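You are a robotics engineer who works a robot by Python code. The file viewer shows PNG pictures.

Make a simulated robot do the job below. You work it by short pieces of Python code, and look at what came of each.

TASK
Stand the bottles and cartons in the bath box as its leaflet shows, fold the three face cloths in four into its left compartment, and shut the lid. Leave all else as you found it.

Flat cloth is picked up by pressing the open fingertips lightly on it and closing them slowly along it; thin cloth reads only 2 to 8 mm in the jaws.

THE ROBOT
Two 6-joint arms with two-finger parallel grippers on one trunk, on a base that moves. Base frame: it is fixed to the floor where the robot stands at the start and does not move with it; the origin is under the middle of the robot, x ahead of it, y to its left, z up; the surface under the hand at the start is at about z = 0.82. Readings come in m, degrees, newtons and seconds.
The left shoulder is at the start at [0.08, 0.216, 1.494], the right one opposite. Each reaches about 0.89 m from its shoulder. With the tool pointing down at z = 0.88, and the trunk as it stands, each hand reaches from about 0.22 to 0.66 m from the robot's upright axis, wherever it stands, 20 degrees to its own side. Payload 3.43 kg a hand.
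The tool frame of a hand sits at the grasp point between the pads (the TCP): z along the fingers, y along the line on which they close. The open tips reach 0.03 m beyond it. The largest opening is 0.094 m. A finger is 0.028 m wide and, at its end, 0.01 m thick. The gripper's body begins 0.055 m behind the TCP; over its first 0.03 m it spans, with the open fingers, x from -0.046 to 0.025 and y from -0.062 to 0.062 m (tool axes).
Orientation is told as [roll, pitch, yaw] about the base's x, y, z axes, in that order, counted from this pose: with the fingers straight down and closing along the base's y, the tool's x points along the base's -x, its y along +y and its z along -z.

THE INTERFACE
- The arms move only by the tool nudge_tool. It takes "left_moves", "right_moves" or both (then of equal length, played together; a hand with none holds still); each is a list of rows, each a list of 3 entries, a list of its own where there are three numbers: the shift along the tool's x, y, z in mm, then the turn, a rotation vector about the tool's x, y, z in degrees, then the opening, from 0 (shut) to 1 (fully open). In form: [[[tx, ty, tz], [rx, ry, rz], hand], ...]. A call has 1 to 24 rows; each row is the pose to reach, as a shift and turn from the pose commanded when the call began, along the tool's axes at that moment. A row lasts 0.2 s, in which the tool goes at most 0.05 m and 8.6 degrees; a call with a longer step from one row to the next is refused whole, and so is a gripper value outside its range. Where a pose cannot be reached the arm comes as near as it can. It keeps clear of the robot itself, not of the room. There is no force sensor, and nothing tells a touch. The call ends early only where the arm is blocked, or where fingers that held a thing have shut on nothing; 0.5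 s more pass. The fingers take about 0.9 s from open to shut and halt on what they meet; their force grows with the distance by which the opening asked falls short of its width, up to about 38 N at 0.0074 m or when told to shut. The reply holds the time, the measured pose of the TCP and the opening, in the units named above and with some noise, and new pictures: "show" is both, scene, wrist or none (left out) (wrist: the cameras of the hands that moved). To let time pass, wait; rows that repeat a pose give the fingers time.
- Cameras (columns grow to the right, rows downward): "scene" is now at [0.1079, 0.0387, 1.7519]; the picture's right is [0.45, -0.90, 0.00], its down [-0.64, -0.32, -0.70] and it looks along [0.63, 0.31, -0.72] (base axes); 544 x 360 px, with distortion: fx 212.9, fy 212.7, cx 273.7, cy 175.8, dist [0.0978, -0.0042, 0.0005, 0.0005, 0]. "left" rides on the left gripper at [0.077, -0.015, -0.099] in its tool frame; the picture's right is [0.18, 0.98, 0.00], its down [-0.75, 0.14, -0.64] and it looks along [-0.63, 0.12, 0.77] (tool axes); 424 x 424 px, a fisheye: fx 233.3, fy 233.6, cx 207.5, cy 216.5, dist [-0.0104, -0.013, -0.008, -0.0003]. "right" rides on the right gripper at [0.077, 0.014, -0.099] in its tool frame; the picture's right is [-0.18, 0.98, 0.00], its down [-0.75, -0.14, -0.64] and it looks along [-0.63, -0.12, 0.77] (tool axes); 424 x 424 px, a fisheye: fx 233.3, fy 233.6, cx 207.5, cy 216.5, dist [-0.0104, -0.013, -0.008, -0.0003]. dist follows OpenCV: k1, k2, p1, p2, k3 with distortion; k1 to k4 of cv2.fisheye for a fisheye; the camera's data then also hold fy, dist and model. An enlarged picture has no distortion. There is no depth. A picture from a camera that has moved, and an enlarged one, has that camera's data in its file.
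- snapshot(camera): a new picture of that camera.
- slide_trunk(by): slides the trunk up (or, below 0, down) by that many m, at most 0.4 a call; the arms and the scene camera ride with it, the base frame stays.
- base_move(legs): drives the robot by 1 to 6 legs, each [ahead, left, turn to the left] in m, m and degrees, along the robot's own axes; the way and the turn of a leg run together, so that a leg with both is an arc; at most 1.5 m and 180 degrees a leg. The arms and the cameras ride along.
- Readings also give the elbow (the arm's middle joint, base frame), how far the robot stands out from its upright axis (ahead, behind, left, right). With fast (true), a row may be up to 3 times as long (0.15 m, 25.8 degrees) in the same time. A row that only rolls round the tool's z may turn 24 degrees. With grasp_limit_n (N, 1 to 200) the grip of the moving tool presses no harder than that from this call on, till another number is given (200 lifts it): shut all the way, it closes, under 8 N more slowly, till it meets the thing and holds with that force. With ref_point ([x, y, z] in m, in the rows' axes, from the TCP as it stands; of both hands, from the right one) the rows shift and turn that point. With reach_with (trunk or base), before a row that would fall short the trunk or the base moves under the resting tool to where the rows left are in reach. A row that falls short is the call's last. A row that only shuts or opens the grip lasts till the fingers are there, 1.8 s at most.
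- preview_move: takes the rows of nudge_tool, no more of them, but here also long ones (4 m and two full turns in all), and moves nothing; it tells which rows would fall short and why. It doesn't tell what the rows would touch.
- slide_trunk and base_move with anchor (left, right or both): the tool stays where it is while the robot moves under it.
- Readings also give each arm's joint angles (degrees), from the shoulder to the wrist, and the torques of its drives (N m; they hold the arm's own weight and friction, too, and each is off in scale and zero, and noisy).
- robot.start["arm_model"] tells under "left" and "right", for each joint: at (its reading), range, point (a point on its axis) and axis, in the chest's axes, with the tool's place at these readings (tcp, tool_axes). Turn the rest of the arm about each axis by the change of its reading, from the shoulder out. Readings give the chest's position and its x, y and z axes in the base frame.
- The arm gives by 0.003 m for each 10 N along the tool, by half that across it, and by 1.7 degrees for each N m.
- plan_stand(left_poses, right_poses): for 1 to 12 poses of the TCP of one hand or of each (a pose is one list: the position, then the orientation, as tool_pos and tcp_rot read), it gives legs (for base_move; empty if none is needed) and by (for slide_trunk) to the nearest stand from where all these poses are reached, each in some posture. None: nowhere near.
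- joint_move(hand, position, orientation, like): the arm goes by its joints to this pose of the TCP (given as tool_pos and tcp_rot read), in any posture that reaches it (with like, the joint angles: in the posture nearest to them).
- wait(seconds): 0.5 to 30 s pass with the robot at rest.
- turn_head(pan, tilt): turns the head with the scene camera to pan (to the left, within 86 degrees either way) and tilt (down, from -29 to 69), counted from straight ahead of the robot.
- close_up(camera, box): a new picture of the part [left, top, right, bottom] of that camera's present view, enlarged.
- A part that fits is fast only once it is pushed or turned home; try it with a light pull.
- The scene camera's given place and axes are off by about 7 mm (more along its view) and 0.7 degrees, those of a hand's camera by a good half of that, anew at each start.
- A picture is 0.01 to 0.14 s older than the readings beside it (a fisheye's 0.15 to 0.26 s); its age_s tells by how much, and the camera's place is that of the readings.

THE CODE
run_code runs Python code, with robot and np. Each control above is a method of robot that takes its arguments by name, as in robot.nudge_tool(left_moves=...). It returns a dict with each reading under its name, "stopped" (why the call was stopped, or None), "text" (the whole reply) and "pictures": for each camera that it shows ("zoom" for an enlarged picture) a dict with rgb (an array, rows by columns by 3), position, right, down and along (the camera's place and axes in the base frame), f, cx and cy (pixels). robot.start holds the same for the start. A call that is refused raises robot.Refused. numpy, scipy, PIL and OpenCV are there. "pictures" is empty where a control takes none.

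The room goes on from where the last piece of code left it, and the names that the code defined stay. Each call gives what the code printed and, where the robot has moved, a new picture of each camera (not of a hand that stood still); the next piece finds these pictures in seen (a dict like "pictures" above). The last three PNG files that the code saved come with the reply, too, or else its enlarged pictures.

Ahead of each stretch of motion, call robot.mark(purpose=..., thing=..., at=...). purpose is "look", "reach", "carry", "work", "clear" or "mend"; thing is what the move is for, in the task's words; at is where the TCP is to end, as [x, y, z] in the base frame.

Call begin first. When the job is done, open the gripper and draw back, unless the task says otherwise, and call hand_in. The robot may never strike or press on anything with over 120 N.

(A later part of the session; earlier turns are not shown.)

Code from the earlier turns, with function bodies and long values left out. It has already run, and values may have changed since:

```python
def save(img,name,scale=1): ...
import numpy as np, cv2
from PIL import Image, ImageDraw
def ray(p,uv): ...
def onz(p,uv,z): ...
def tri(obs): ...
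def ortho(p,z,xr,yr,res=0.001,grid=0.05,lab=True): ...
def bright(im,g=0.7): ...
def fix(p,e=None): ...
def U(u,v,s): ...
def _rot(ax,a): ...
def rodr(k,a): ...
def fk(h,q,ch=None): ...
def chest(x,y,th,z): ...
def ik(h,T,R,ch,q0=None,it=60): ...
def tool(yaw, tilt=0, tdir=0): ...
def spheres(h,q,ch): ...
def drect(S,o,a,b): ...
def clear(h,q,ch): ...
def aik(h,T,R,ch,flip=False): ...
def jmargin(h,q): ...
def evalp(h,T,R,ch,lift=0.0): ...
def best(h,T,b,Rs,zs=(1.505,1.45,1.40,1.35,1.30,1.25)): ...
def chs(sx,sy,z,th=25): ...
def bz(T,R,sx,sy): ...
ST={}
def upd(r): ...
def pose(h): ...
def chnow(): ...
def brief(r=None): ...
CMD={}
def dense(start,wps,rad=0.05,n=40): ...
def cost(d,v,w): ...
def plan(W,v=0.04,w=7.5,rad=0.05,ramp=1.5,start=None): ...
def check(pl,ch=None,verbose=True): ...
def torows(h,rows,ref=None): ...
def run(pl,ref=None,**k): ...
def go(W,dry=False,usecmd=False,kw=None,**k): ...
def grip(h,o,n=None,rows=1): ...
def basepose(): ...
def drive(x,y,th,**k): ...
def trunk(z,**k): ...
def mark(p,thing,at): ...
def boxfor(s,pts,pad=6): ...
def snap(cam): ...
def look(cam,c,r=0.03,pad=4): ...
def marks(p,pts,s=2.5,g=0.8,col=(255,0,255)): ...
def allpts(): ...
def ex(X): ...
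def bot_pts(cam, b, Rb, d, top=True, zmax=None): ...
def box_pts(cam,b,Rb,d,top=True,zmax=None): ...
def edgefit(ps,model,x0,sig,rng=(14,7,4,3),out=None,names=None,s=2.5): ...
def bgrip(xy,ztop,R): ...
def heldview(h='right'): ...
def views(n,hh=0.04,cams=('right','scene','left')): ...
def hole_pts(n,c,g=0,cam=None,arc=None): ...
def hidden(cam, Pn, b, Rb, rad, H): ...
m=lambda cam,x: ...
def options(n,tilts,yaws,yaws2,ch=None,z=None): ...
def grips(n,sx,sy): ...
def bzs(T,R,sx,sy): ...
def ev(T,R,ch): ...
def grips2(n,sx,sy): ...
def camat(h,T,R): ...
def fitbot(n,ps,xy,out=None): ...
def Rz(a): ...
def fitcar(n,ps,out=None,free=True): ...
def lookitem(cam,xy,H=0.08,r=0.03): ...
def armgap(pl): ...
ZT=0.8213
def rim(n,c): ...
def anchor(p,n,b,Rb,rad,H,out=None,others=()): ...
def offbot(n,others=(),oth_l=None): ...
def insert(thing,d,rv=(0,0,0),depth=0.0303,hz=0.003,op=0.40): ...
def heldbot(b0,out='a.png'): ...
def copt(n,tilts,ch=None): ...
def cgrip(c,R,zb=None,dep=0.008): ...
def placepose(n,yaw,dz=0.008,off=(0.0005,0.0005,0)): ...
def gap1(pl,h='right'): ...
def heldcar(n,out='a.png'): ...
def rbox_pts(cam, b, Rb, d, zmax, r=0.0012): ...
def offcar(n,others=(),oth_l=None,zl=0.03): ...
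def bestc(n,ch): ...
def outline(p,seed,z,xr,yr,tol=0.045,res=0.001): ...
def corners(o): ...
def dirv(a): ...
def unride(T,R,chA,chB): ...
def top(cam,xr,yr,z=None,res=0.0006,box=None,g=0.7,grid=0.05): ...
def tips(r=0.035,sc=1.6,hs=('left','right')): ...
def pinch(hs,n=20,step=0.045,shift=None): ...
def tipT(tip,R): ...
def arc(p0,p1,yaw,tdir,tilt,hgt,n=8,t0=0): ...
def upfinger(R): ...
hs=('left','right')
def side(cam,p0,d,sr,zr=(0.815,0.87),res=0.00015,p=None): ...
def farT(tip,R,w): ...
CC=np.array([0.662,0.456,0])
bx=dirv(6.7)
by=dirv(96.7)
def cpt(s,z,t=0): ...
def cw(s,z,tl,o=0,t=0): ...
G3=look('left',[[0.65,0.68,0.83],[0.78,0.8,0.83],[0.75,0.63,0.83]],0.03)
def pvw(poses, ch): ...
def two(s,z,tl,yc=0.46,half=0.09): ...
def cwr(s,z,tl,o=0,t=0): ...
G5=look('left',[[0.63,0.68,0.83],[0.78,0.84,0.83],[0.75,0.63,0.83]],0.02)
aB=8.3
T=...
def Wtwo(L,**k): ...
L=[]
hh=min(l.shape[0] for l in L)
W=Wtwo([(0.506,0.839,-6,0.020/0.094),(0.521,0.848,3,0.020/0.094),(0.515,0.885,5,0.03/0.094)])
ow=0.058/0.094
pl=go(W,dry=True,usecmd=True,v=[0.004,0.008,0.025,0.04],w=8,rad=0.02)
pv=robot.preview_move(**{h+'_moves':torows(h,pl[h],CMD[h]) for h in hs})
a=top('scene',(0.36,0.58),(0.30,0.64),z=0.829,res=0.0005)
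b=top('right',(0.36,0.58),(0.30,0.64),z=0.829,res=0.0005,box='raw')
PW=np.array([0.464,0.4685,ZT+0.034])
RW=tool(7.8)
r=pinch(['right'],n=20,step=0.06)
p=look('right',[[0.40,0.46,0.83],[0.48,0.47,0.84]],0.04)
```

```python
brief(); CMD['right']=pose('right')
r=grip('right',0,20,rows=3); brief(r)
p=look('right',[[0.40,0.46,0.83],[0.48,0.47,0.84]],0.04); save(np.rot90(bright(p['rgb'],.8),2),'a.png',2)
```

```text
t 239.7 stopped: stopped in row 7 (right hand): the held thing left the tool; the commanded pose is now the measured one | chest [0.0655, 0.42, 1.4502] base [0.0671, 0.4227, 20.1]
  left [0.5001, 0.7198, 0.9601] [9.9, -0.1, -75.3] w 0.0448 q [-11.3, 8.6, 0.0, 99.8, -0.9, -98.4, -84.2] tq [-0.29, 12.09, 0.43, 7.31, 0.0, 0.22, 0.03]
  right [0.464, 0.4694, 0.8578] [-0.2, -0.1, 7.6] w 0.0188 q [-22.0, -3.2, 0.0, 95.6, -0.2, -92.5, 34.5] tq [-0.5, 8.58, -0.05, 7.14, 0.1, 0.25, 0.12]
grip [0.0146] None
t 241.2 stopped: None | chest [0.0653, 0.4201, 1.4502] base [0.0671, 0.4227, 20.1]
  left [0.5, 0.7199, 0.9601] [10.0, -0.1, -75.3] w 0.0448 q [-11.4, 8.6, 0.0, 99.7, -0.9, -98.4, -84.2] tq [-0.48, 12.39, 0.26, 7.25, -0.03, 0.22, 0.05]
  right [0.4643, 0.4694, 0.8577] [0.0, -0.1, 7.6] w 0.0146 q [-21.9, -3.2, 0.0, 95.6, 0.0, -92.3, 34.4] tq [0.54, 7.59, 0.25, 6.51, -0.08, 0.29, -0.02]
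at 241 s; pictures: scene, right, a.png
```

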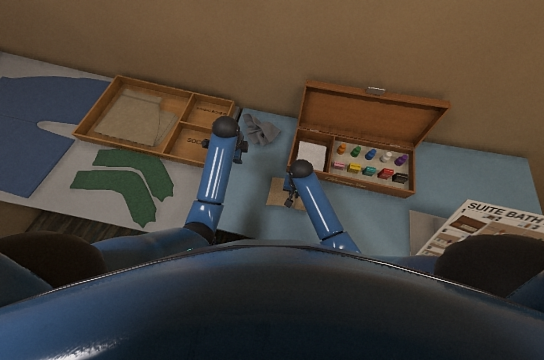

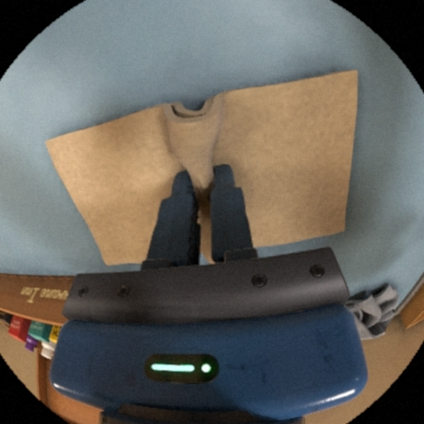

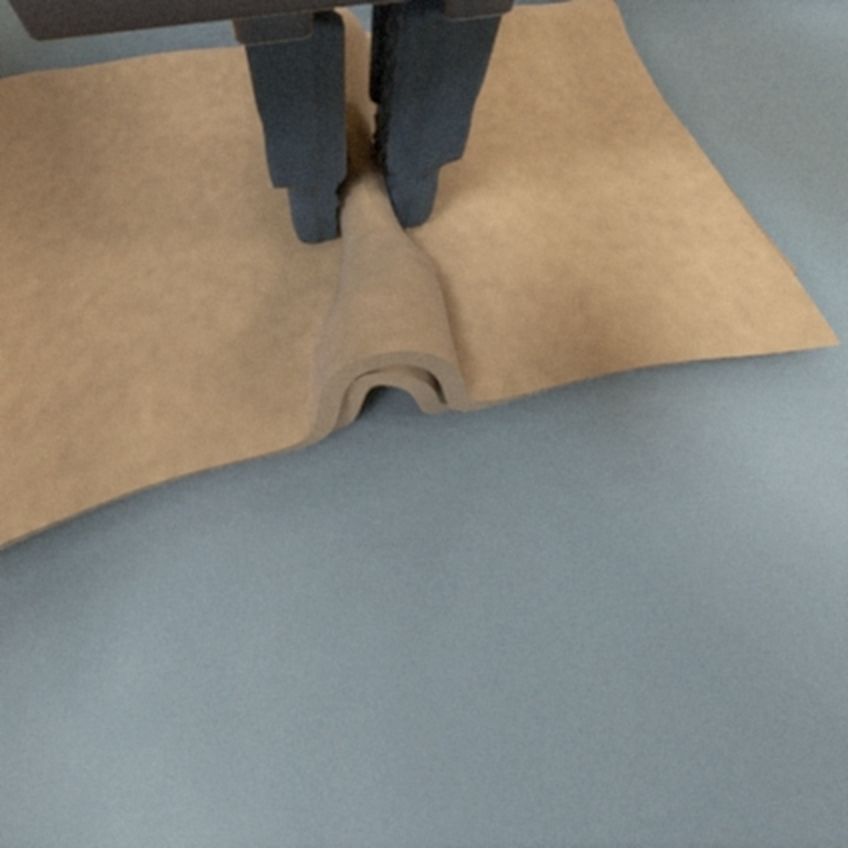

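```python
CMD['right']=pose('right')
W=[(PW+[-0.003,0,0.04],RW,0),(np.array([0.455,0.465,0.962]),tool(7.8,6,30),0),(np.array([0.46,0.445,0.980]),tool(52,8,20),0),cwr(-0.165,0.952,8)]
pl=go({'right':W},dry=True,usecmd=True,v=[0.018,0.025,0.035,0.035],w=8,rad=0.03); print(gap1(pl,'right')); assert check(pl,verbose=False)
mark('carry','beige face cloth',cpt(0.033,0.895))
r=run(pl,ref={'right':CMD['right']}); brief(r)
T,R=pose('right')
p=look('scene',[T+[0,0,-0.13],T,cpt(0,0.85)],0.08); save(bright(p['rgb'],.8),'b.png',2)
p=look('right',[T+[0,0,-0.13],T+[0,0,-0.03]],0.07); save(np.rot90(bright(p['rgb'],.8),2),'c.png',2)
```

```text
right rows 18 clear(leaf,lid,wall) [0.304 0.22  0.314] at [17 17 17] jmargin 7@16 min elbow 97 max dq 8 end q [ -17.   -4.    0.  119.   -4. -108.  -61.]
(np.float64(0.126), 2)
t 245.9 stopped: None | chest [0.0658, 0.42, 1.4502] base [0.0671, 0.4227, 20.1]
  left [0.5003, 0.7197, 0.96] [9.9, -0.1, -75.3] w 0.0448 q [-11.4, 8.6, 0.0, 99.7, -0.9, -98.4, -84.2] tq [-0.39, 11.72, 0.35, 7.31, -0.07, 0.24, -0.01]
  right [0.4951, 0.4366, 0.9807] [-8.0, 0.1, 96.6] w 0.0092 q [-16.8, -4.2, 0.0, 118.7, -4.3, -107.5, -61.3] tq [-0.22, 9.55, -0.16, 7.63, -0.05, 0.35, -0.11]
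at 247 s; pictures: scene, right, b.png, c.png
```

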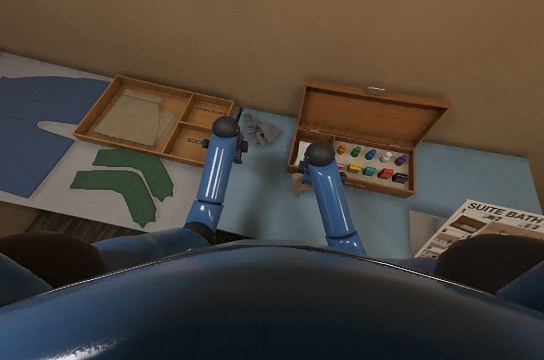

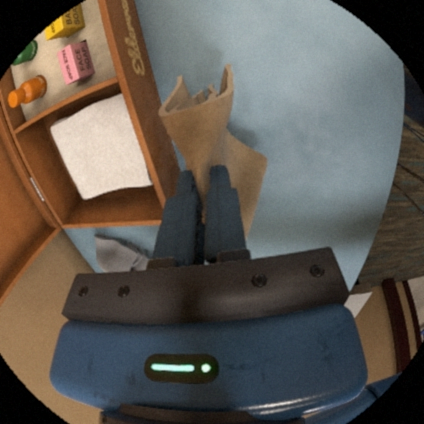

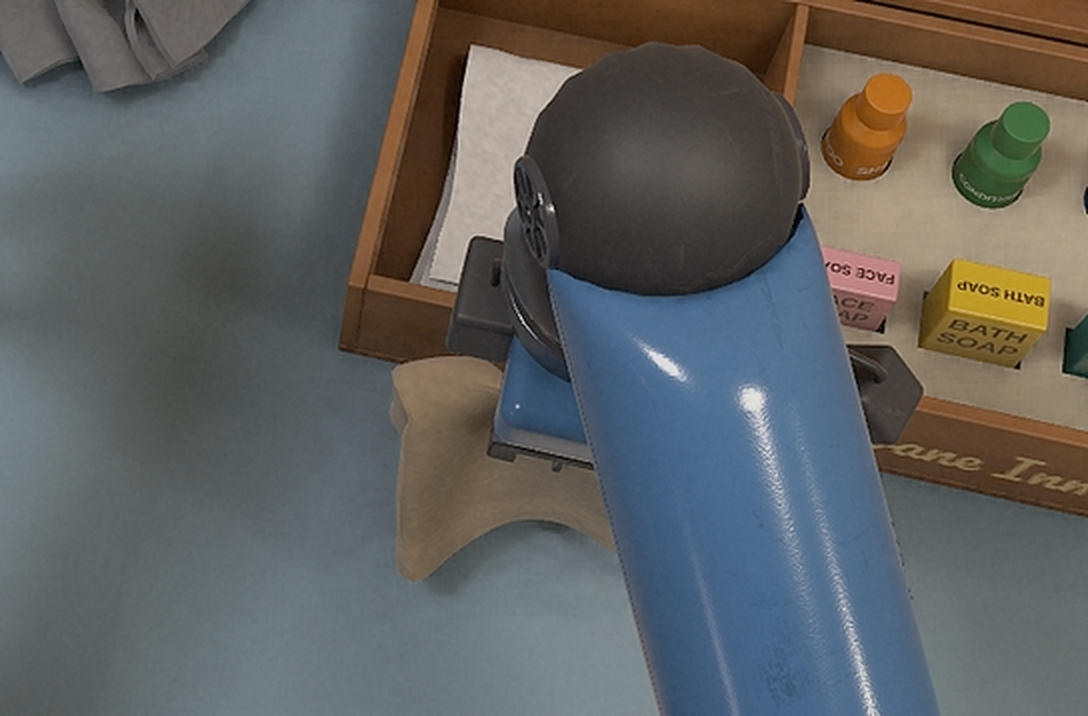

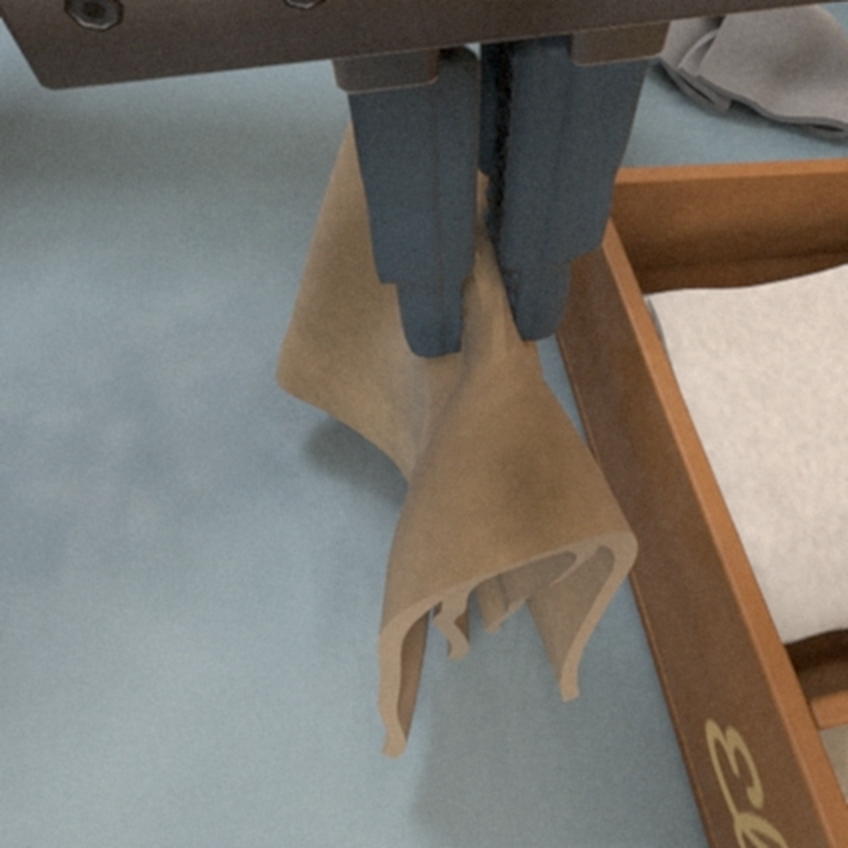

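```python
pS=look('scene',[cpt(0,0.85,0.04)],0.08); pR=look('right',[cpt(0,0.85)],0.085)
save(bright(pS['rgb'],.8),'a.png',2); save(bright(pR['rgb'],.8),'b.png',2)
```

```text
at 247 s; pictures: a.png, b.png
```

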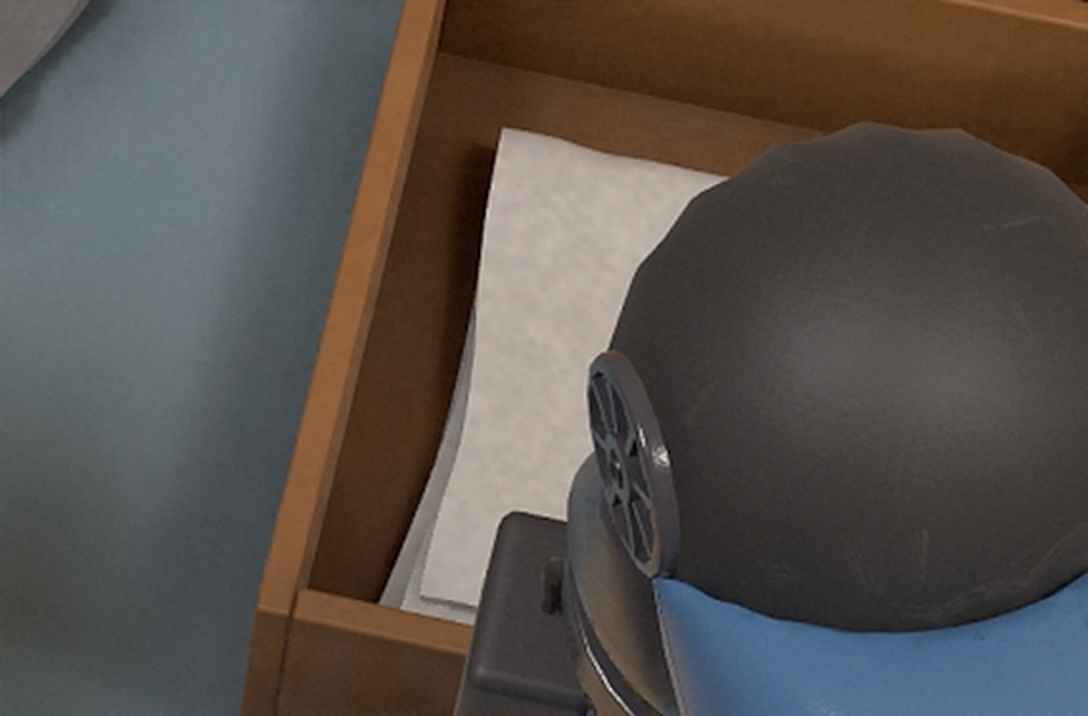

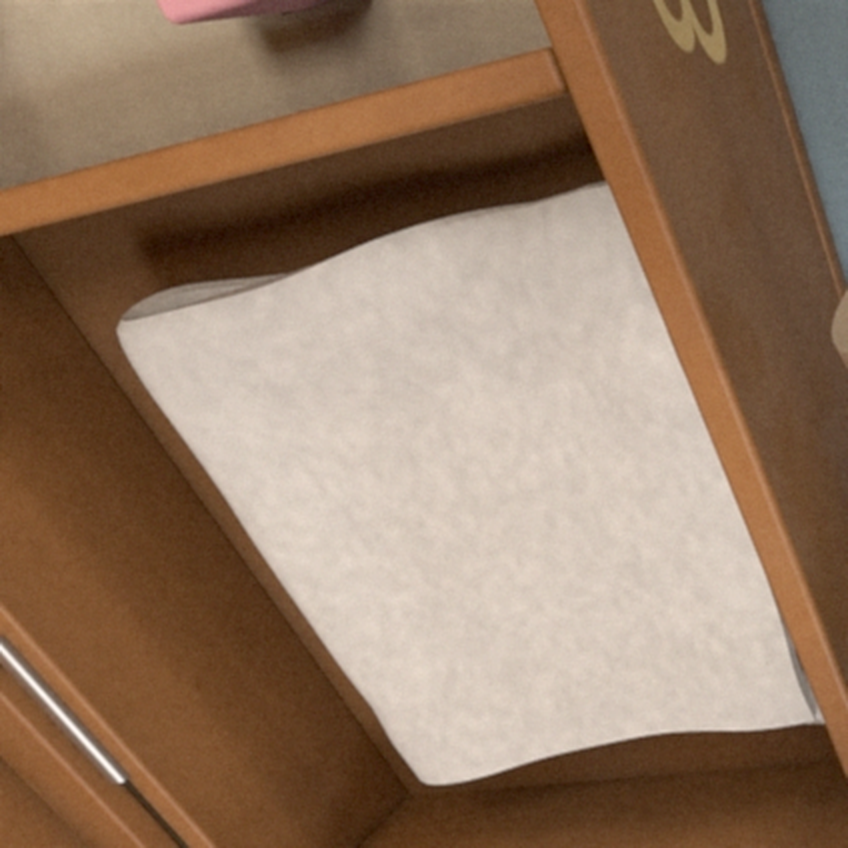

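```python
def stc(X): d=X-CC; return np.round([d@bx,d@by,X[2]],4)
for a_,b_ in(((503,129),(428,785)),((420,598),(815,722))):
    X,e=tri([(fix(pS),U(*a_,2)),(fix(pR),U(*b_,2))]); print(stc(X),e)
print(stc(onz(fix(pR),U(119,325,2),0.85)))
```

```text
[0.0552 0.0619 0.8564] [1.3, 1.3]
[-0.067   0.0557  0.8517] [0.6, 0.6]
[ 0.0584 -0.0583  0.85  ]
at 247 s; pictures: none, as the robot has not moved
```

```python
W=[cwr(-0.128,0.928,5),cwr(-0.09,0.914,0),cwr(-0.04,0.903,-5),cwr(0.0,0.889,-8),cwr(0.033,0.877,-8)]
pl=go({'right':W},dry=True,usecmd=True,v=[0.02,0.02,0.02,0.018,0.014],w=8,rad=0.02); print(gap1(pl,'right')); assert check(pl,verbose=False)
r=run(pl,ref={'right':CMD['right']}); brief(r)
p=look('right',[cpt(-0.08,0.85),cpt(0.06,0.85)],0.07); save(np.rot90(bright(p['rgb'],.8),2),'b.png',2)
p=look('scene',[cpt(0,0.87)],0.12); save(bright(p['rgb'],.8),'a.png',2)
```

```text
right rows 14 clear(leaf,lid,wall) [0.289 0.003 0.094] at [ 9 13 13] jmargin 8@0 min elbow 47 max dq 7 end q [ -3.  37.   0.  47.   2. -91. -74.]
(np.float64(0.177), 2)
t 250.3 stopped: None | chest [0.0658, 0.4201, 1.4502] base [0.0671, 0.4227, 20.1]
  left [0.5003, 0.7197, 0.96] [9.9, -0.1, -75.3] w 0.0448 q [-11.4, 8.6, 0.0, 99.7, -0.9, -98.4, -84.2] tq [-0.51, 12.26, 0.6, 7.3, -0.05, 0.16, 0.0]
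  right [0.6996, 0.4599, 0.9051] [7.7, 0.4, 96.5] w 0.009 q [-3.1, 36.6, 0.0, 46.9, 1.9, -91.0, -73.4] tq [-0.11, 21.01, -0.45, 6.76, 0.11, 0.07, 0.06]
at 250 s; pictures: scene, right, b.png, a.png
```

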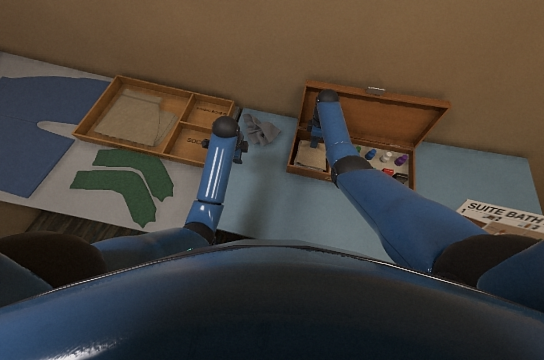

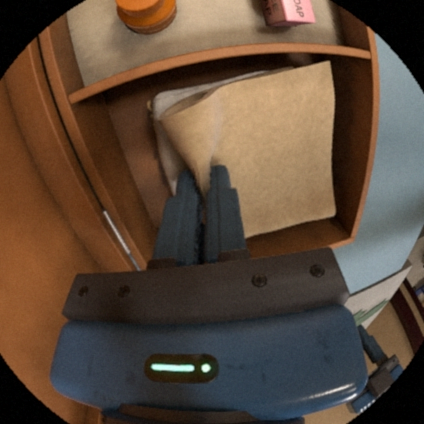

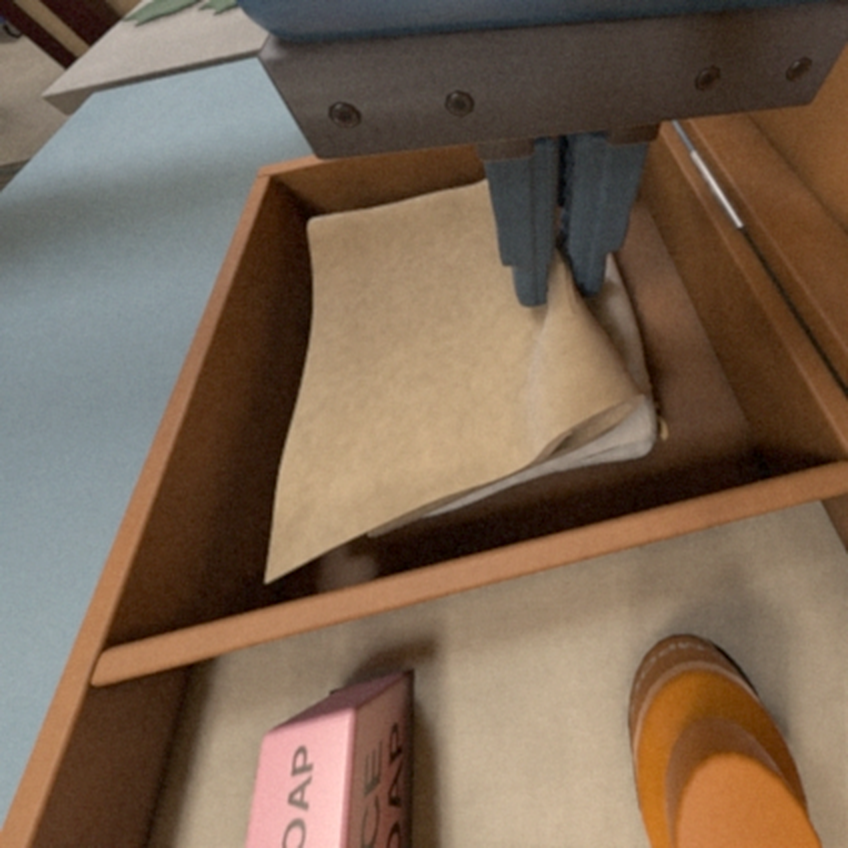

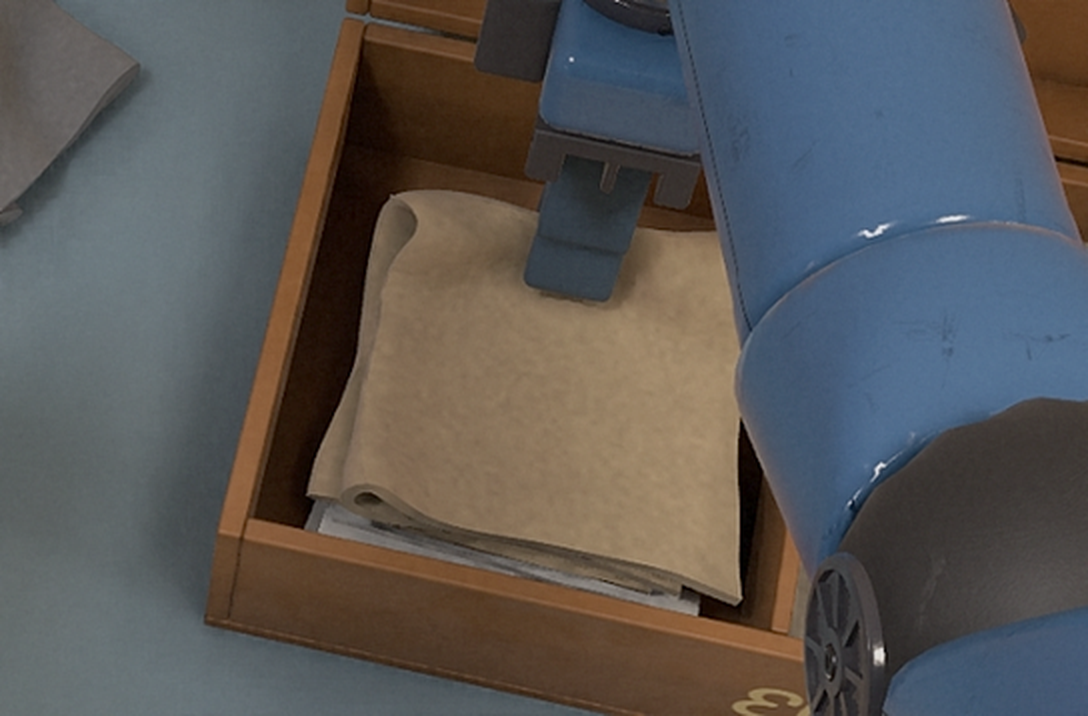

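```python
W=[cwr(0.040,0.878,-1,0.034/0.094),cwr(0.047,0.902,4,0.036/0.094),cwr(0.02,0.94,10,0.04/0.094),(np.array([0.55,0.50,0.975]),tool(100,14,30),0.045/0.094)]
pl=go({'right':W},dry=True,usecmd=True,v=[0.004,0.012,0.03,0.04],w=5,rad=0.02); print(gap1(pl,'right')); assert check(pl,verbose=False)
mark('clear','beige face cloth',W[-1][0])
r=run(pl,ref={'right':CMD['right']}); brief(r)
p=look('scene',[cpt(0,0.87)],0.12); save(bright(p['rgb'],.8),'a.png',2)
G6=look('scene',[[0.71,0.735,0.83]],0.10); save(bright(G6['rgb'],.7),'b.png',2.4)
G7=look('left',[[0.63,0.68,0.83],[0.78,0.84,0.83],[0.75,0.63,0.83]],0.012); save(bright(G7['rgb'],.7),'c.png',2.4)
```

```text
right rows 11 clear(leaf,lid,wall) [ 0.289 -0.002  0.096] at [4 2 0] jmargin 17@8 min elbow 49 max dq 11 end q [-18.   4.   0. 107.  -2. -98. -62.]
(np.float64(0.13), 10)
t 253.0 stopped: None | chest [0.0662, 0.4202, 1.4502] base [0.0671, 0.4227, 20.1]
  left [0.5006, 0.7198, 0.9599] [9.9, -0.1, -75.3] w 0.0448 q [-11.3, 8.6, 0.0, 99.7, -0.9, -98.4, -84.2] tq [-0.46, 11.18, 0.21, 7.5, -0.02, 0.22, 0.02]
  right [0.5507, 0.4997, 0.9738] [-13.1, -4.6, 100.6] w 0.0448 q [-18.1, 4.2, 0.0, 107.2, -2.0, -97.7, -62.4] tq [0.69, 11.64, 0.07, 7.78, 0.16, 0.45, 0.02]
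at 253 s; pictures: scene, right, a.png, b.png, c.png
```

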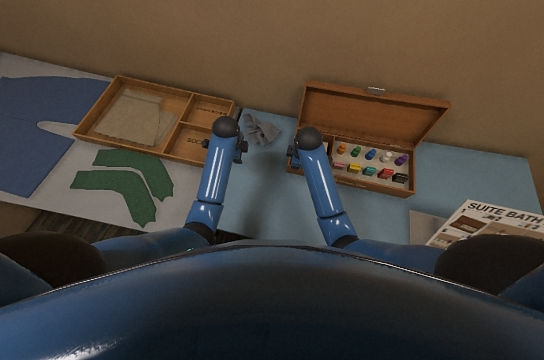

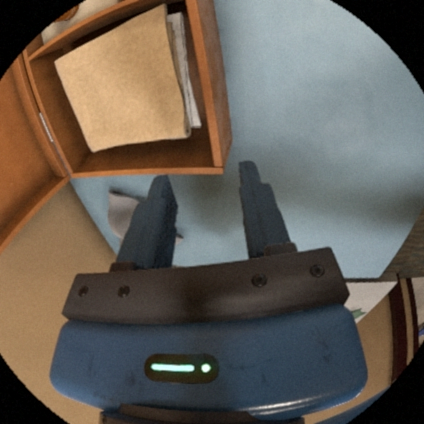

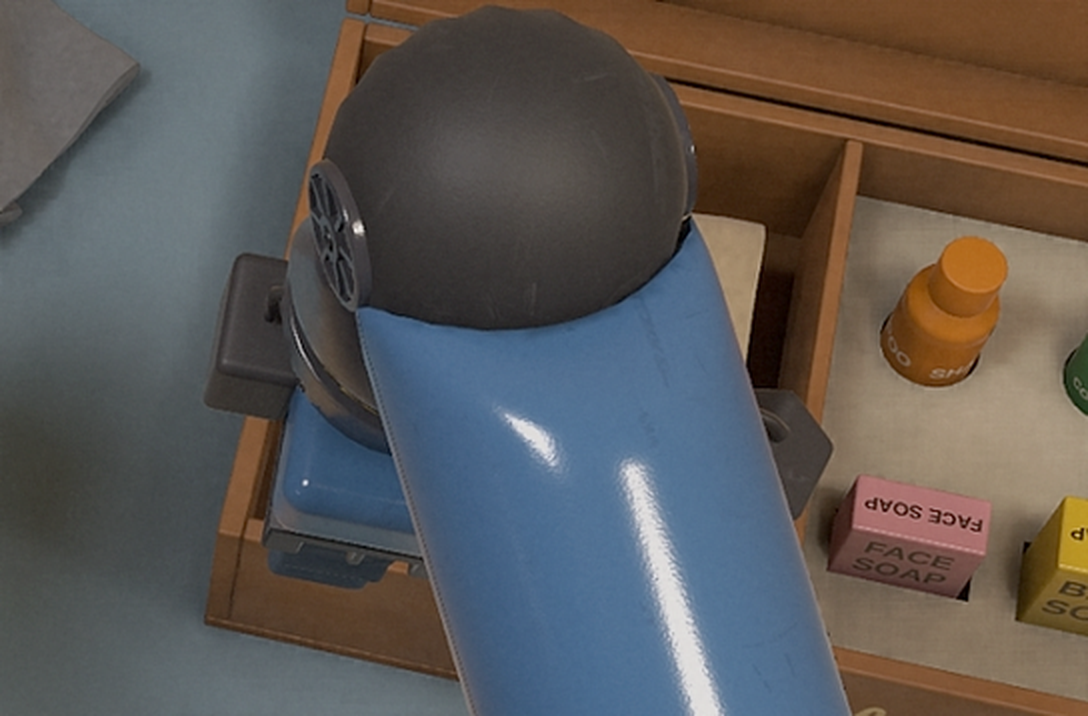

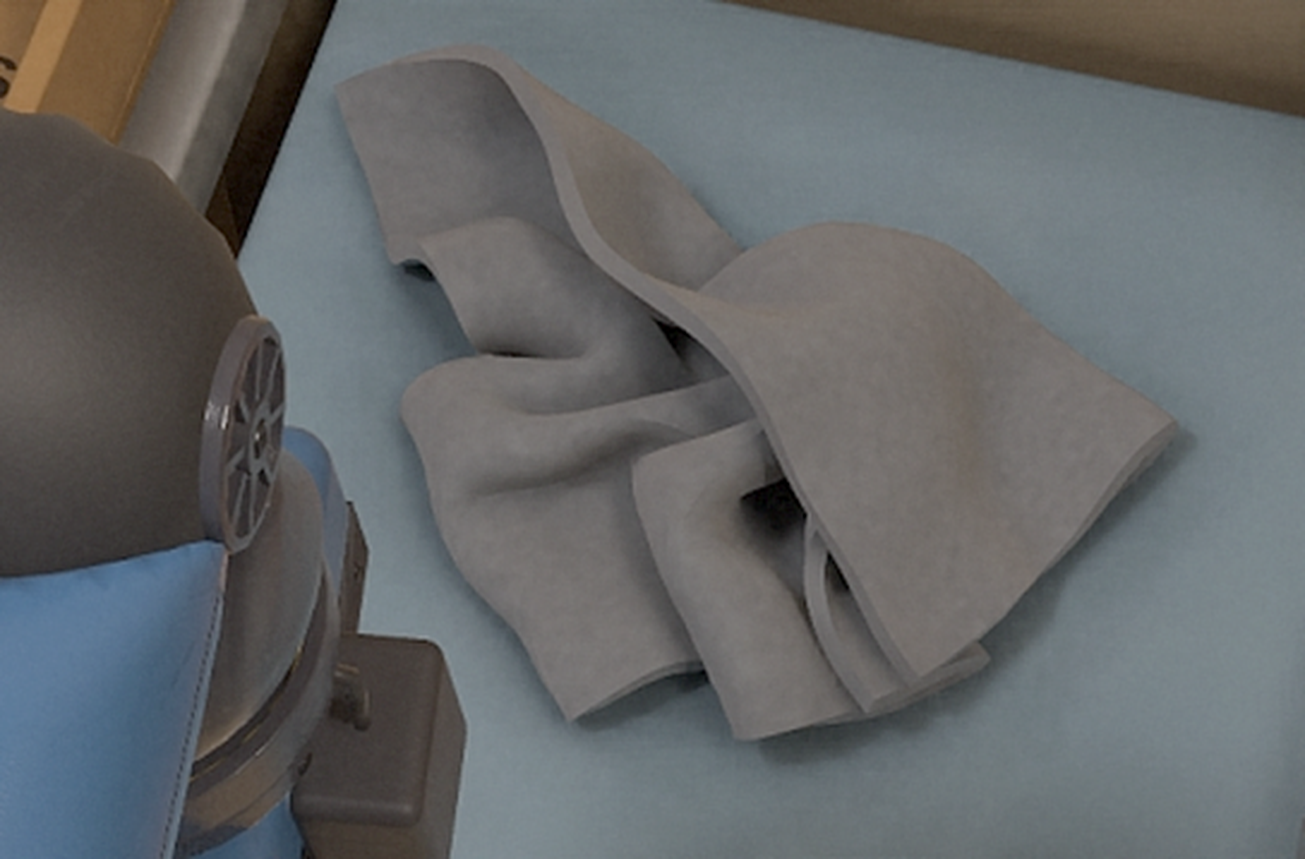

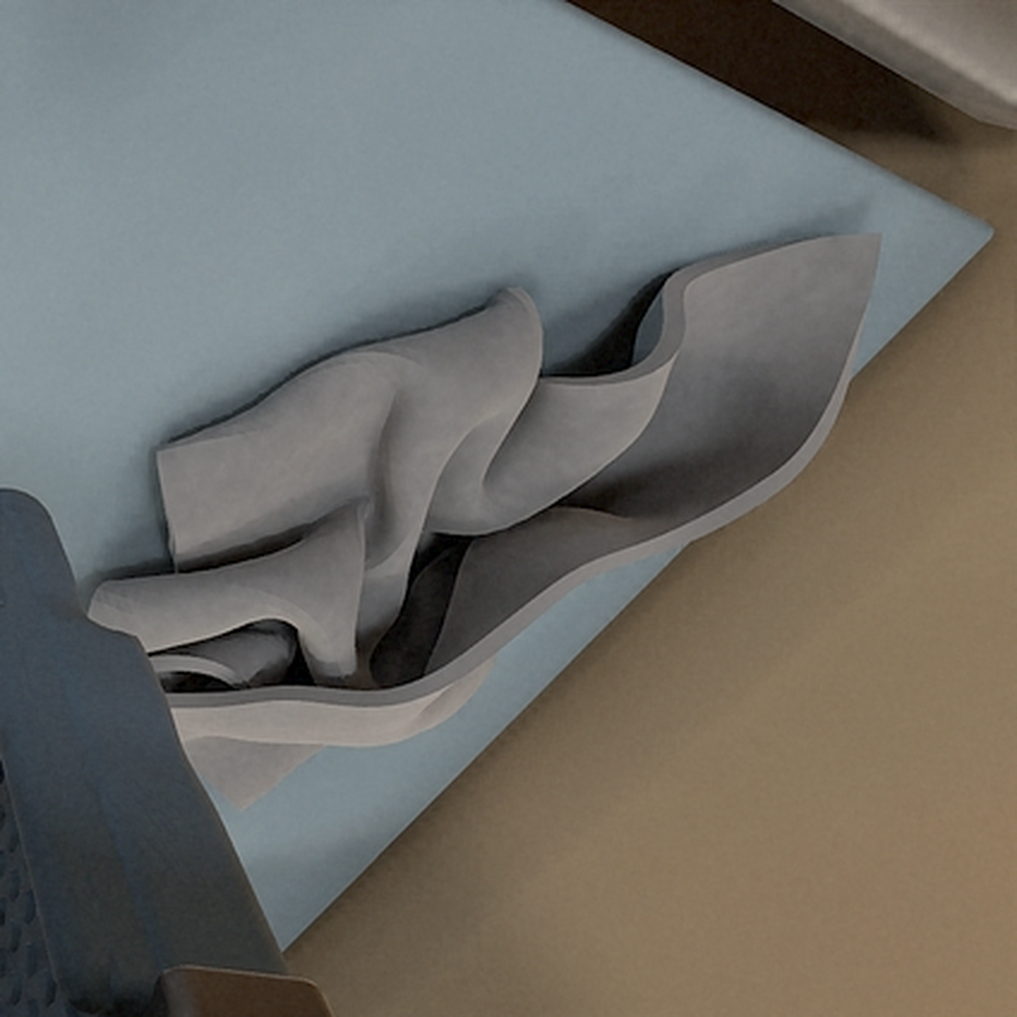

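```python
g3,g5,g6,g7=map(fix,(G3,G5,G6,G7))
obs={'A':[(g6,U(337,88,2.4)),(g7,U(880,235,2.4)),(g5,U(784,237,2.2))],
'B':[(g6,U(570,718,2.4)),(g7,U(158,451,2.4)),(g3,U(175,323,2.2))],
'C':[(g6,U(914,678,2.4)),(g3,U(124,680,2.2))],
'D':[(g6,U(866,705,2.4)),(g3,U(113,643,2.2))],
'E':[(g6,U(1177,420,2.4)),(g7,U(243,808,2.4)),(g3,U(225,822,2.2))],
'P1':[(g6,U(421,243,2.4)),(g7,U(672,362,2.4)),(g5,U(610,335,2.2))],
'P0':[(g6,U(392,262,2.4)),(g7,U(690,282,2.4)),(g5,U(630,250,2.2))],
'F':[(g6,U(742,738,2.4)),(g7,U(98,585,2.4)),(g3,U(118,521,2.2))],
'H':[(g6,U(635,460,2.4)),(g7,U(363,497,2.4)),(g3,U(382,376,2.2))]}
GP={}
for k,o in obs.items():
    X,e=tri(o); GP[k]=X; print(k,X.round(4),e)
# the standing edge A-C: intersect the scene camera's rays with the curve seen by the left camera
cS=[(380,68),(430,58),(480,60),(510,85),(545,140),(570,210),(620,270),(690,315),(745,375),(790,480),(850,590)]
cL=np.array([(880,235),(866,300),(848,380),(820,440),(780,483),(700,522),(620,557),(540,605),(460,668),(400,692),(300,692),(230,696),(170,700)],float)
cLd=np.stack([np.interp(np.linspace(0,len(cL)-1,200),np.arange(len(cL)),cL[:,i]) for i in(0,1)],1)
for c in cS:
    b=min(((tri([(g6,U(*c,2.4)),(g7,U(*d,2.4))])) for d in cLd),key=lambda t:t[1][0]); print(c,b[0].round(4),b[1])
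save(bright(ortho(g6,0.83,(0.58,0.83),(0.60,0.88),0.0003,0.02),.7),'a.png')
```

```text
A [0.7676 0.8378 0.833 ] [0.0, 0.3, 0.3]
B [0.6307 0.7245 0.8291] [1.6, 0.4, 1.2]
C [0.6652 0.6568 0.8322] [0.7, 0.7]
D [0.653  0.6635 0.835 ] [1.1, 1.1]
E [0.7487 0.6271 0.832 ] [1.2, 0.7, 1.9]
P1 [0.7205 0.7939 0.852 ] [0.7, 0.5, 0.6]
P0 [0.7322 0.8104 0.8281] [2.3, 2.0, 1.2]
F [0.637  0.6873 0.8331] [1.9, 0.2, 1.9]
H [0.6947 0.7357 0.8335] [1.9, 2.0, 2.1]
(380, 68) [0.7739 0.8294 0.8364] [0.0, 0.0]
(430, 58) [0.7712 0.8143 0.8493] [0.1, 0.1]
(480, 60) [0.7649 0.798  0.8624] [0.0, 0.0]
(510, 85) [0.7549 0.7857 0.8704] [0.1, 0.1]
(545, 140) [0.7415 0.7713 0.8734] [0.1, 0.1]
(570, 210) [0.7234 0.7577 0.8774] [0.2, 0.2]
(620, 270) [0.7105 0.7404 0.88  ] [0.1, 0.1]
(690, 315) [0.7043 0.7219 0.8813] [0.2, 0.2]
(745, 375) [0.6957 0.706  0.879 ] [0.2, 0.2]
(790, 480) [0.6818 0.6907 0.8666] [0.2, 0.2]
(850, 590) [0.6693 0.6726 0.8529] [0.0, 0.0]
at 253 s; pictures: a.png
```

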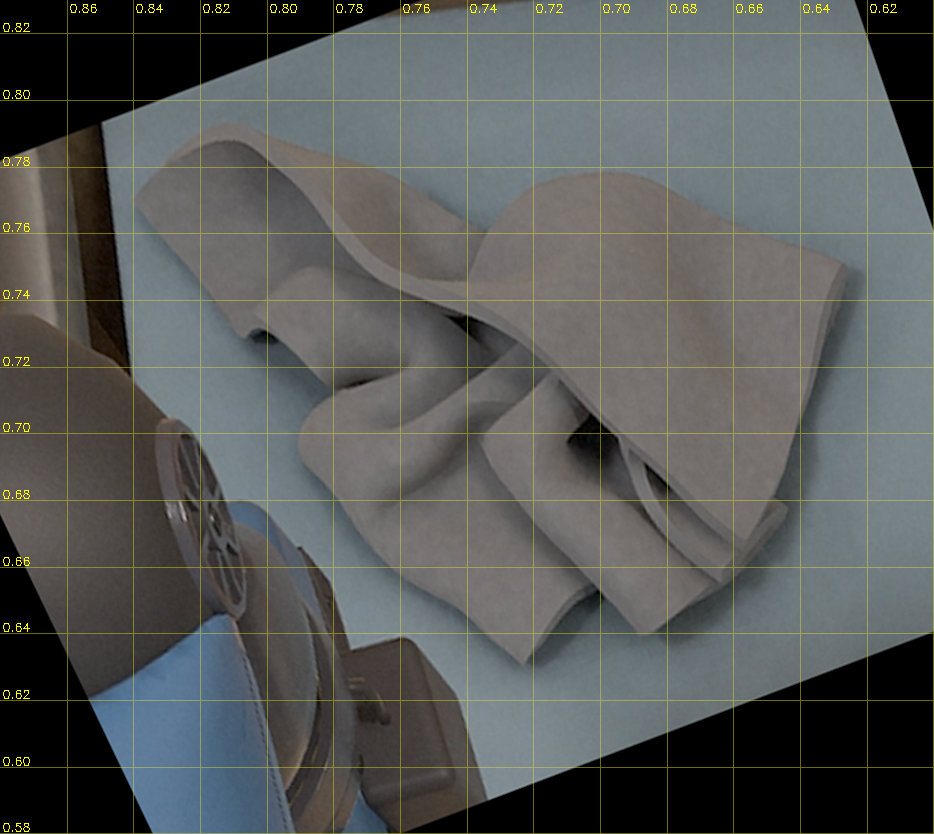

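```python
_sph0=globals().get('_sph0',spheres)
def spheres(h,q,ch):
    S=_sph0(h,q,ch); T,R,_,_=fk(h,q,ch)
    return np.vstack([S,[[*(T+R@[-0.058,0,z]),0.024] for z in(-0.125,-0.15)]])
def gap2(a,b,ch):
    qa,qb=aik('left',a[0],a[1],ch),aik('right',b[0],b[1],ch)
    if qa is None or qb is None: return None,qa,qb
    A=spheres('left',qa,ch); B=spheres('right',qb,ch)
    return round(float((np.linalg.norm(A[:,None,:3]-B[None,:,:3],axis=2)-A[:,None,3]-B[None,:,3]).min()),3),qa.round(0),qb.round(0),np.round(clear('left',qa,ch),3),np.round(clear('right',qb,ch),3)
c0=chnow()
def chz(z): return (np.array([c0[0][0],c0[0][1],z]),c0[1])
TB=GP['B']+0.020*dirv(51)+0.011*dirv(-41); TB[2]=ZT+0.0305; print(TB)
tipA=np.array([0.768,0.815,0.834])
for z in(1.21,):
  for yr in(-39,141):
    for yl,tl,td in((-78,22,12),(-78,25,-10),(-78,30,-20),(102,25,-10)):
        RA=tool(yl,tl,td); print(z,yr,yl,tl,td,gap2((tipT(tipA,RA),RA),(TB,tool(yr)),chz(z)))
```

```text
[0.6516 0.7328 0.8518]
1.21 -39 -78 22 12 (-0.03, array([ -7.,  54.,   0.,  48.,   1., -80., -91.]), array([-28.,  61.,   0.,  34.,  -0., -95.,  87.]), array([0.664, 0.171, 0.009]), array([0.337, 0.136, 0.119]))
1.21 -39 -78 25 -10 (-0.019, array([ -3.,  53.,   0.,  48.,  11., -79., -95.]), array([-28.,  61.,   0.,  34.,  -0., -95.,  87.]), array([0.678, 0.197, 0.01 ]), array([0.337, 0.136, 0.119]))
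1.21 -39 -78 30 -20 (-0.011, array([ -1.,  51.,   0.,  50.,  19., -78., -97.]), array([-28.,  61.,   0.,  34.,  -0., -95.,  87.]), array([0.687, 0.216, 0.011]), array([0.337, 0.136, 0.119]))
1.21 -39 102 25 -10 (-0.006, array([ -3.,  53.,   0.,  48.,  11., -79.,  85.]), array([-28.,  61.,   0.,  34.,  -0., -95.,  87.]), array([0.678, 0.165, 0.01 ]), array([0.337, 0.136, 0.119]))
1.21 141 -78 22 12 (-0.031, array([ -7.,  54.,   0.,  48.,   1., -80., -91.]), array([-28.,  61.,   0.,  34.,  -0., -95., -93.]), array([0.664, 0.171, 0.009]), array([0.337, 0.101, 0.115]))
1.21 141 -78 25 -10 (-0.022, array([ -3.,  53.,   0.,  48.,  11., -79., -95.]), array([-28.,  61.,   0.,  34.,  -0., -95., -93.]), array([0.678, 0.197, 0.01 ]), array([0.337, 0.101, 0.115]))
1.21 141 -78 30 -20 (-0.019, array([ -1.,  51.,   0.,  50.,  19., -78., -97.]), array([-28.,  61.,   0.,  34.,  -0., -95., -93.]), array([0.687, 0.216, 0.011]), array([0.337, 0.101, 0.115]))
1.21 141 102 25 -10 (-0.015, array([ -3.,  53.,   0.,  48.,  11., -79.,  85.]), array([-28.,  61.,   0.,  34.,  -0., -95., -93.]), array([0.678, 0.165, 0.01 ]), array([0.337, 0.101, 0.115]))
at 253 s; pictures: none, as the robot has not moved
```

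```python
ZG=1.235; dz=c0[0][2]-ZG; oG=0.032/0.094
RG=tool(141); RLw=tool(-72,28,10); TLw=np.array([0.68,0.915,0.985])
print(gap2((TLw,RLw),(TB,RG),chz(ZG))); print(gap2((TLw,RLw),(TB+[0,0,0.05],RG),chz(ZG)))
W={'left':[(np.array([0.58,0.85,1.07]),tool(-73,20,12),0.4),(TLw+[0,0,dz],RLw,0.4)],'right':[(np.array([0.59,0.61,1.04]),tool(120,8,40),oG),(TB+[0,0,0.05+dz],RG,oG)]}
pl=go(W,dry=True,v=0.04,w=8,rad=0.06); print(armgap(pl))
pv=robot.preview_move(**{h+'_moves':torows(h,pl[h]) for h in hs}); print(pv['text'])
pT=look('scene',[[0.5,0.87,0.85],[0.85,0.9,0.9]],0.04); save(bright(pT['rgb'],.8),'a.png',2)
pT2=snap('left'); save(bright(pT2['rgb'],.8),'b.png',2)
```

```text
(0.059, array([  6.,  47.,   0.,  77.,   7., -97., -95.]), array([-28.,  62.,   0.,  27.,  -0., -89., -93.]), array([0.708, 0.314, 0.075]), array([0.345, 0.101, 0.115]))
(0.051, array([  6.,  47.,   0.,  77.,   7., -97., -95.]), array([-28.,  61.,   0.,  38.,  -0., -99., -93.]), array([0.708, 0.314, 0.075]), array([0.345, 0.11 , 0.115]))
left rows 11 clear(leaf,lid,wall) [0.628 0.265 0.075] at [ 0  0 10] jmargin 15@4 min elbow 77 max dq 5 end q [  6.  47.   0.  77.   7. -97. -95.]
right rows 11 clear(leaf,lid,wall) [0.308 0.15  0.115] at [ 0  2 10] jmargin 7@6 min elbow 38 max dq 14 end q [-28.  61.   0.  38.  -0. -99. -93.]
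(np.float64(0.051), 10)
every row is in reach
at 253 s; pictures: scene, a.png, b.png
```

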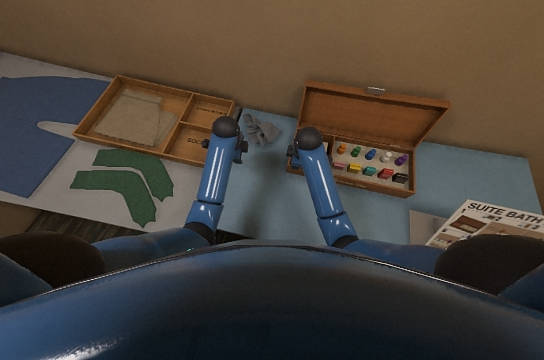

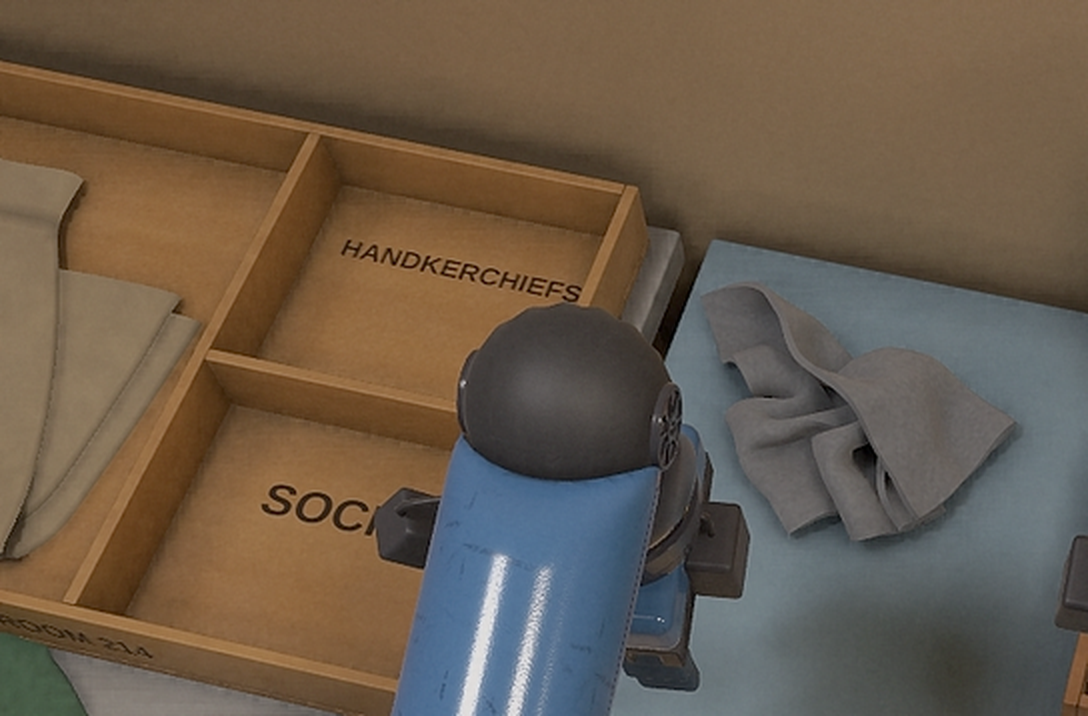

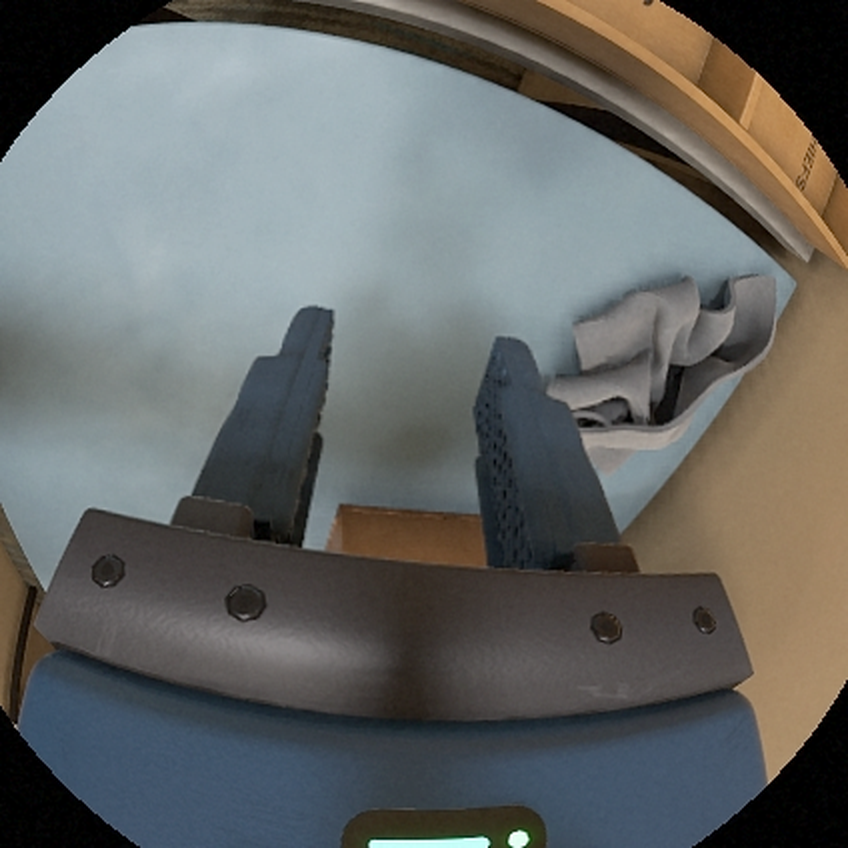

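```python
q=fix(pT); q2=fix(pT2)
X,e=tri([(q,U(638,187,2)),(q2,U(846,268,2))]); print('tray corner',X.round(3),e)
X2,e=tri([(q,U(680,232,2)),(q2,U(812,260,2))]); print('grey table corner',X2.round(3),e)
for zt in(0.82,0.84):
    b=onz(q,U(648,228,2),zt); d=ray(q,U(638,187,2)); t=(b[0]-q['position'][0])/d[0]; print(zt,b.round(3),(q['position']+t*d).round(3))
```

```text
tray corner [0.811 0.895 0.861] [0.8, 0.8]
grey table corner [0.822 0.882 0.819] [2.8, 2.8]
0.82 [0.816 0.898 0.82 ] [0.816 0.899 0.856]
0.84 [0.801 0.888 0.84 ] [0.801 0.889 0.875]
at 253 s; pictures: none, as the robot has not moved
```

```python
TLw=np.array([0.685,0.91,0.955]); print(gap2((TLw,RLw),(TB,RG),chz(ZG)))
W={'left':[(np.array([0.58,0.85,1.06]),tool(-73,20,12),0.36),(TLw+[0,0,dz],RLw,0.36)],'right':[(np.array([0.59,0.61,1.04]),tool(120,8,40),oG),(TB+[0,0,0.055+dz],RG,oG)]}
pl=go(W,dry=True,v=0.04,w=8,rad=0.06); print(armgap(pl)); assert check(pl,verbose=False) and armgap(pl)[0]>0.03
mark('reach','grey face cloth',TB)
r=run(pl); assert not r['stopped']
r=trunk(ZG); brief(r)
G8=look('right',[GP['B'],TB+[0.02,0.03,-0.025]],0.04); 
def fpr(T,R,w):
    z=0.0305; return [T+R@[x,s*(w/2+t),0.03] for x in(-0.014,0,0.014) for s in(1,-1) for t in(0,0.01)]
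save(np.rot90(marks(G8,[p+[0,0,0.006] for p in fpr(TB,RG,0.032)]+[GP['B']],2.2),2),'a.png')
G9=look('left',[GP['B'],GP['A']],0.04); save(marks(G9,[p+[0,0,0.006] for p in fpr(TB,RG,0.032)]+[GP['B'],GP['A']],2.2),'b.png')
```

```text
(0.047, array([  5.,  45.,   0.,  75.,   7., -93., -95.]), array([-28.,  62.,   0.,  27.,  -0., -89., -93.]), array([0.705, 0.302, 0.07 ]), array([0.345, 0.101, 0.115]))
left rows 11 clear(leaf,lid,wall) [0.628 0.264 0.07 ] at [ 0  0 10] jmargin 16@2 min elbow 75 max dq 5 end q [  5.  45.   0.  75.   7. -93. -95.]
right rows 11 clear(leaf,lid,wall) [0.308 0.15  0.115] at [ 0  2 10] jmargin 7@6 min elbow 39 max dq 14 end q [ -28.   61.    0.   39.   -0. -100.  -93.]
(np.float64(0.034), 10)
t 258.8 stopped: None | chest [0.0655, 0.4199, 1.2349] base [0.0671, 0.4227, 20.1]
  left [0.6843, 0.9095, 0.9562] [27.7, -3.6, -72.7] w 0.0339 q [4.8, 45.5, 0.0, 75.1, 6.7, -93.4, -94.6] tq [-0.33, 22.41, 0.5, 6.92, 0.1, 0.61, 0.02]
  right [0.6521, 0.7326, 0.9079] [0.0, 0.2, 140.8] w 0.0308 q [-28.1, 61.4, 0.0, 38.6, -0.2, -100.0, -92.7] tq [0.15, 24.21, 0.74, 7.29, 0.05, 0.12, 0.01]
at 259 s; pictures: scene, right, left, a.png, b.png
```

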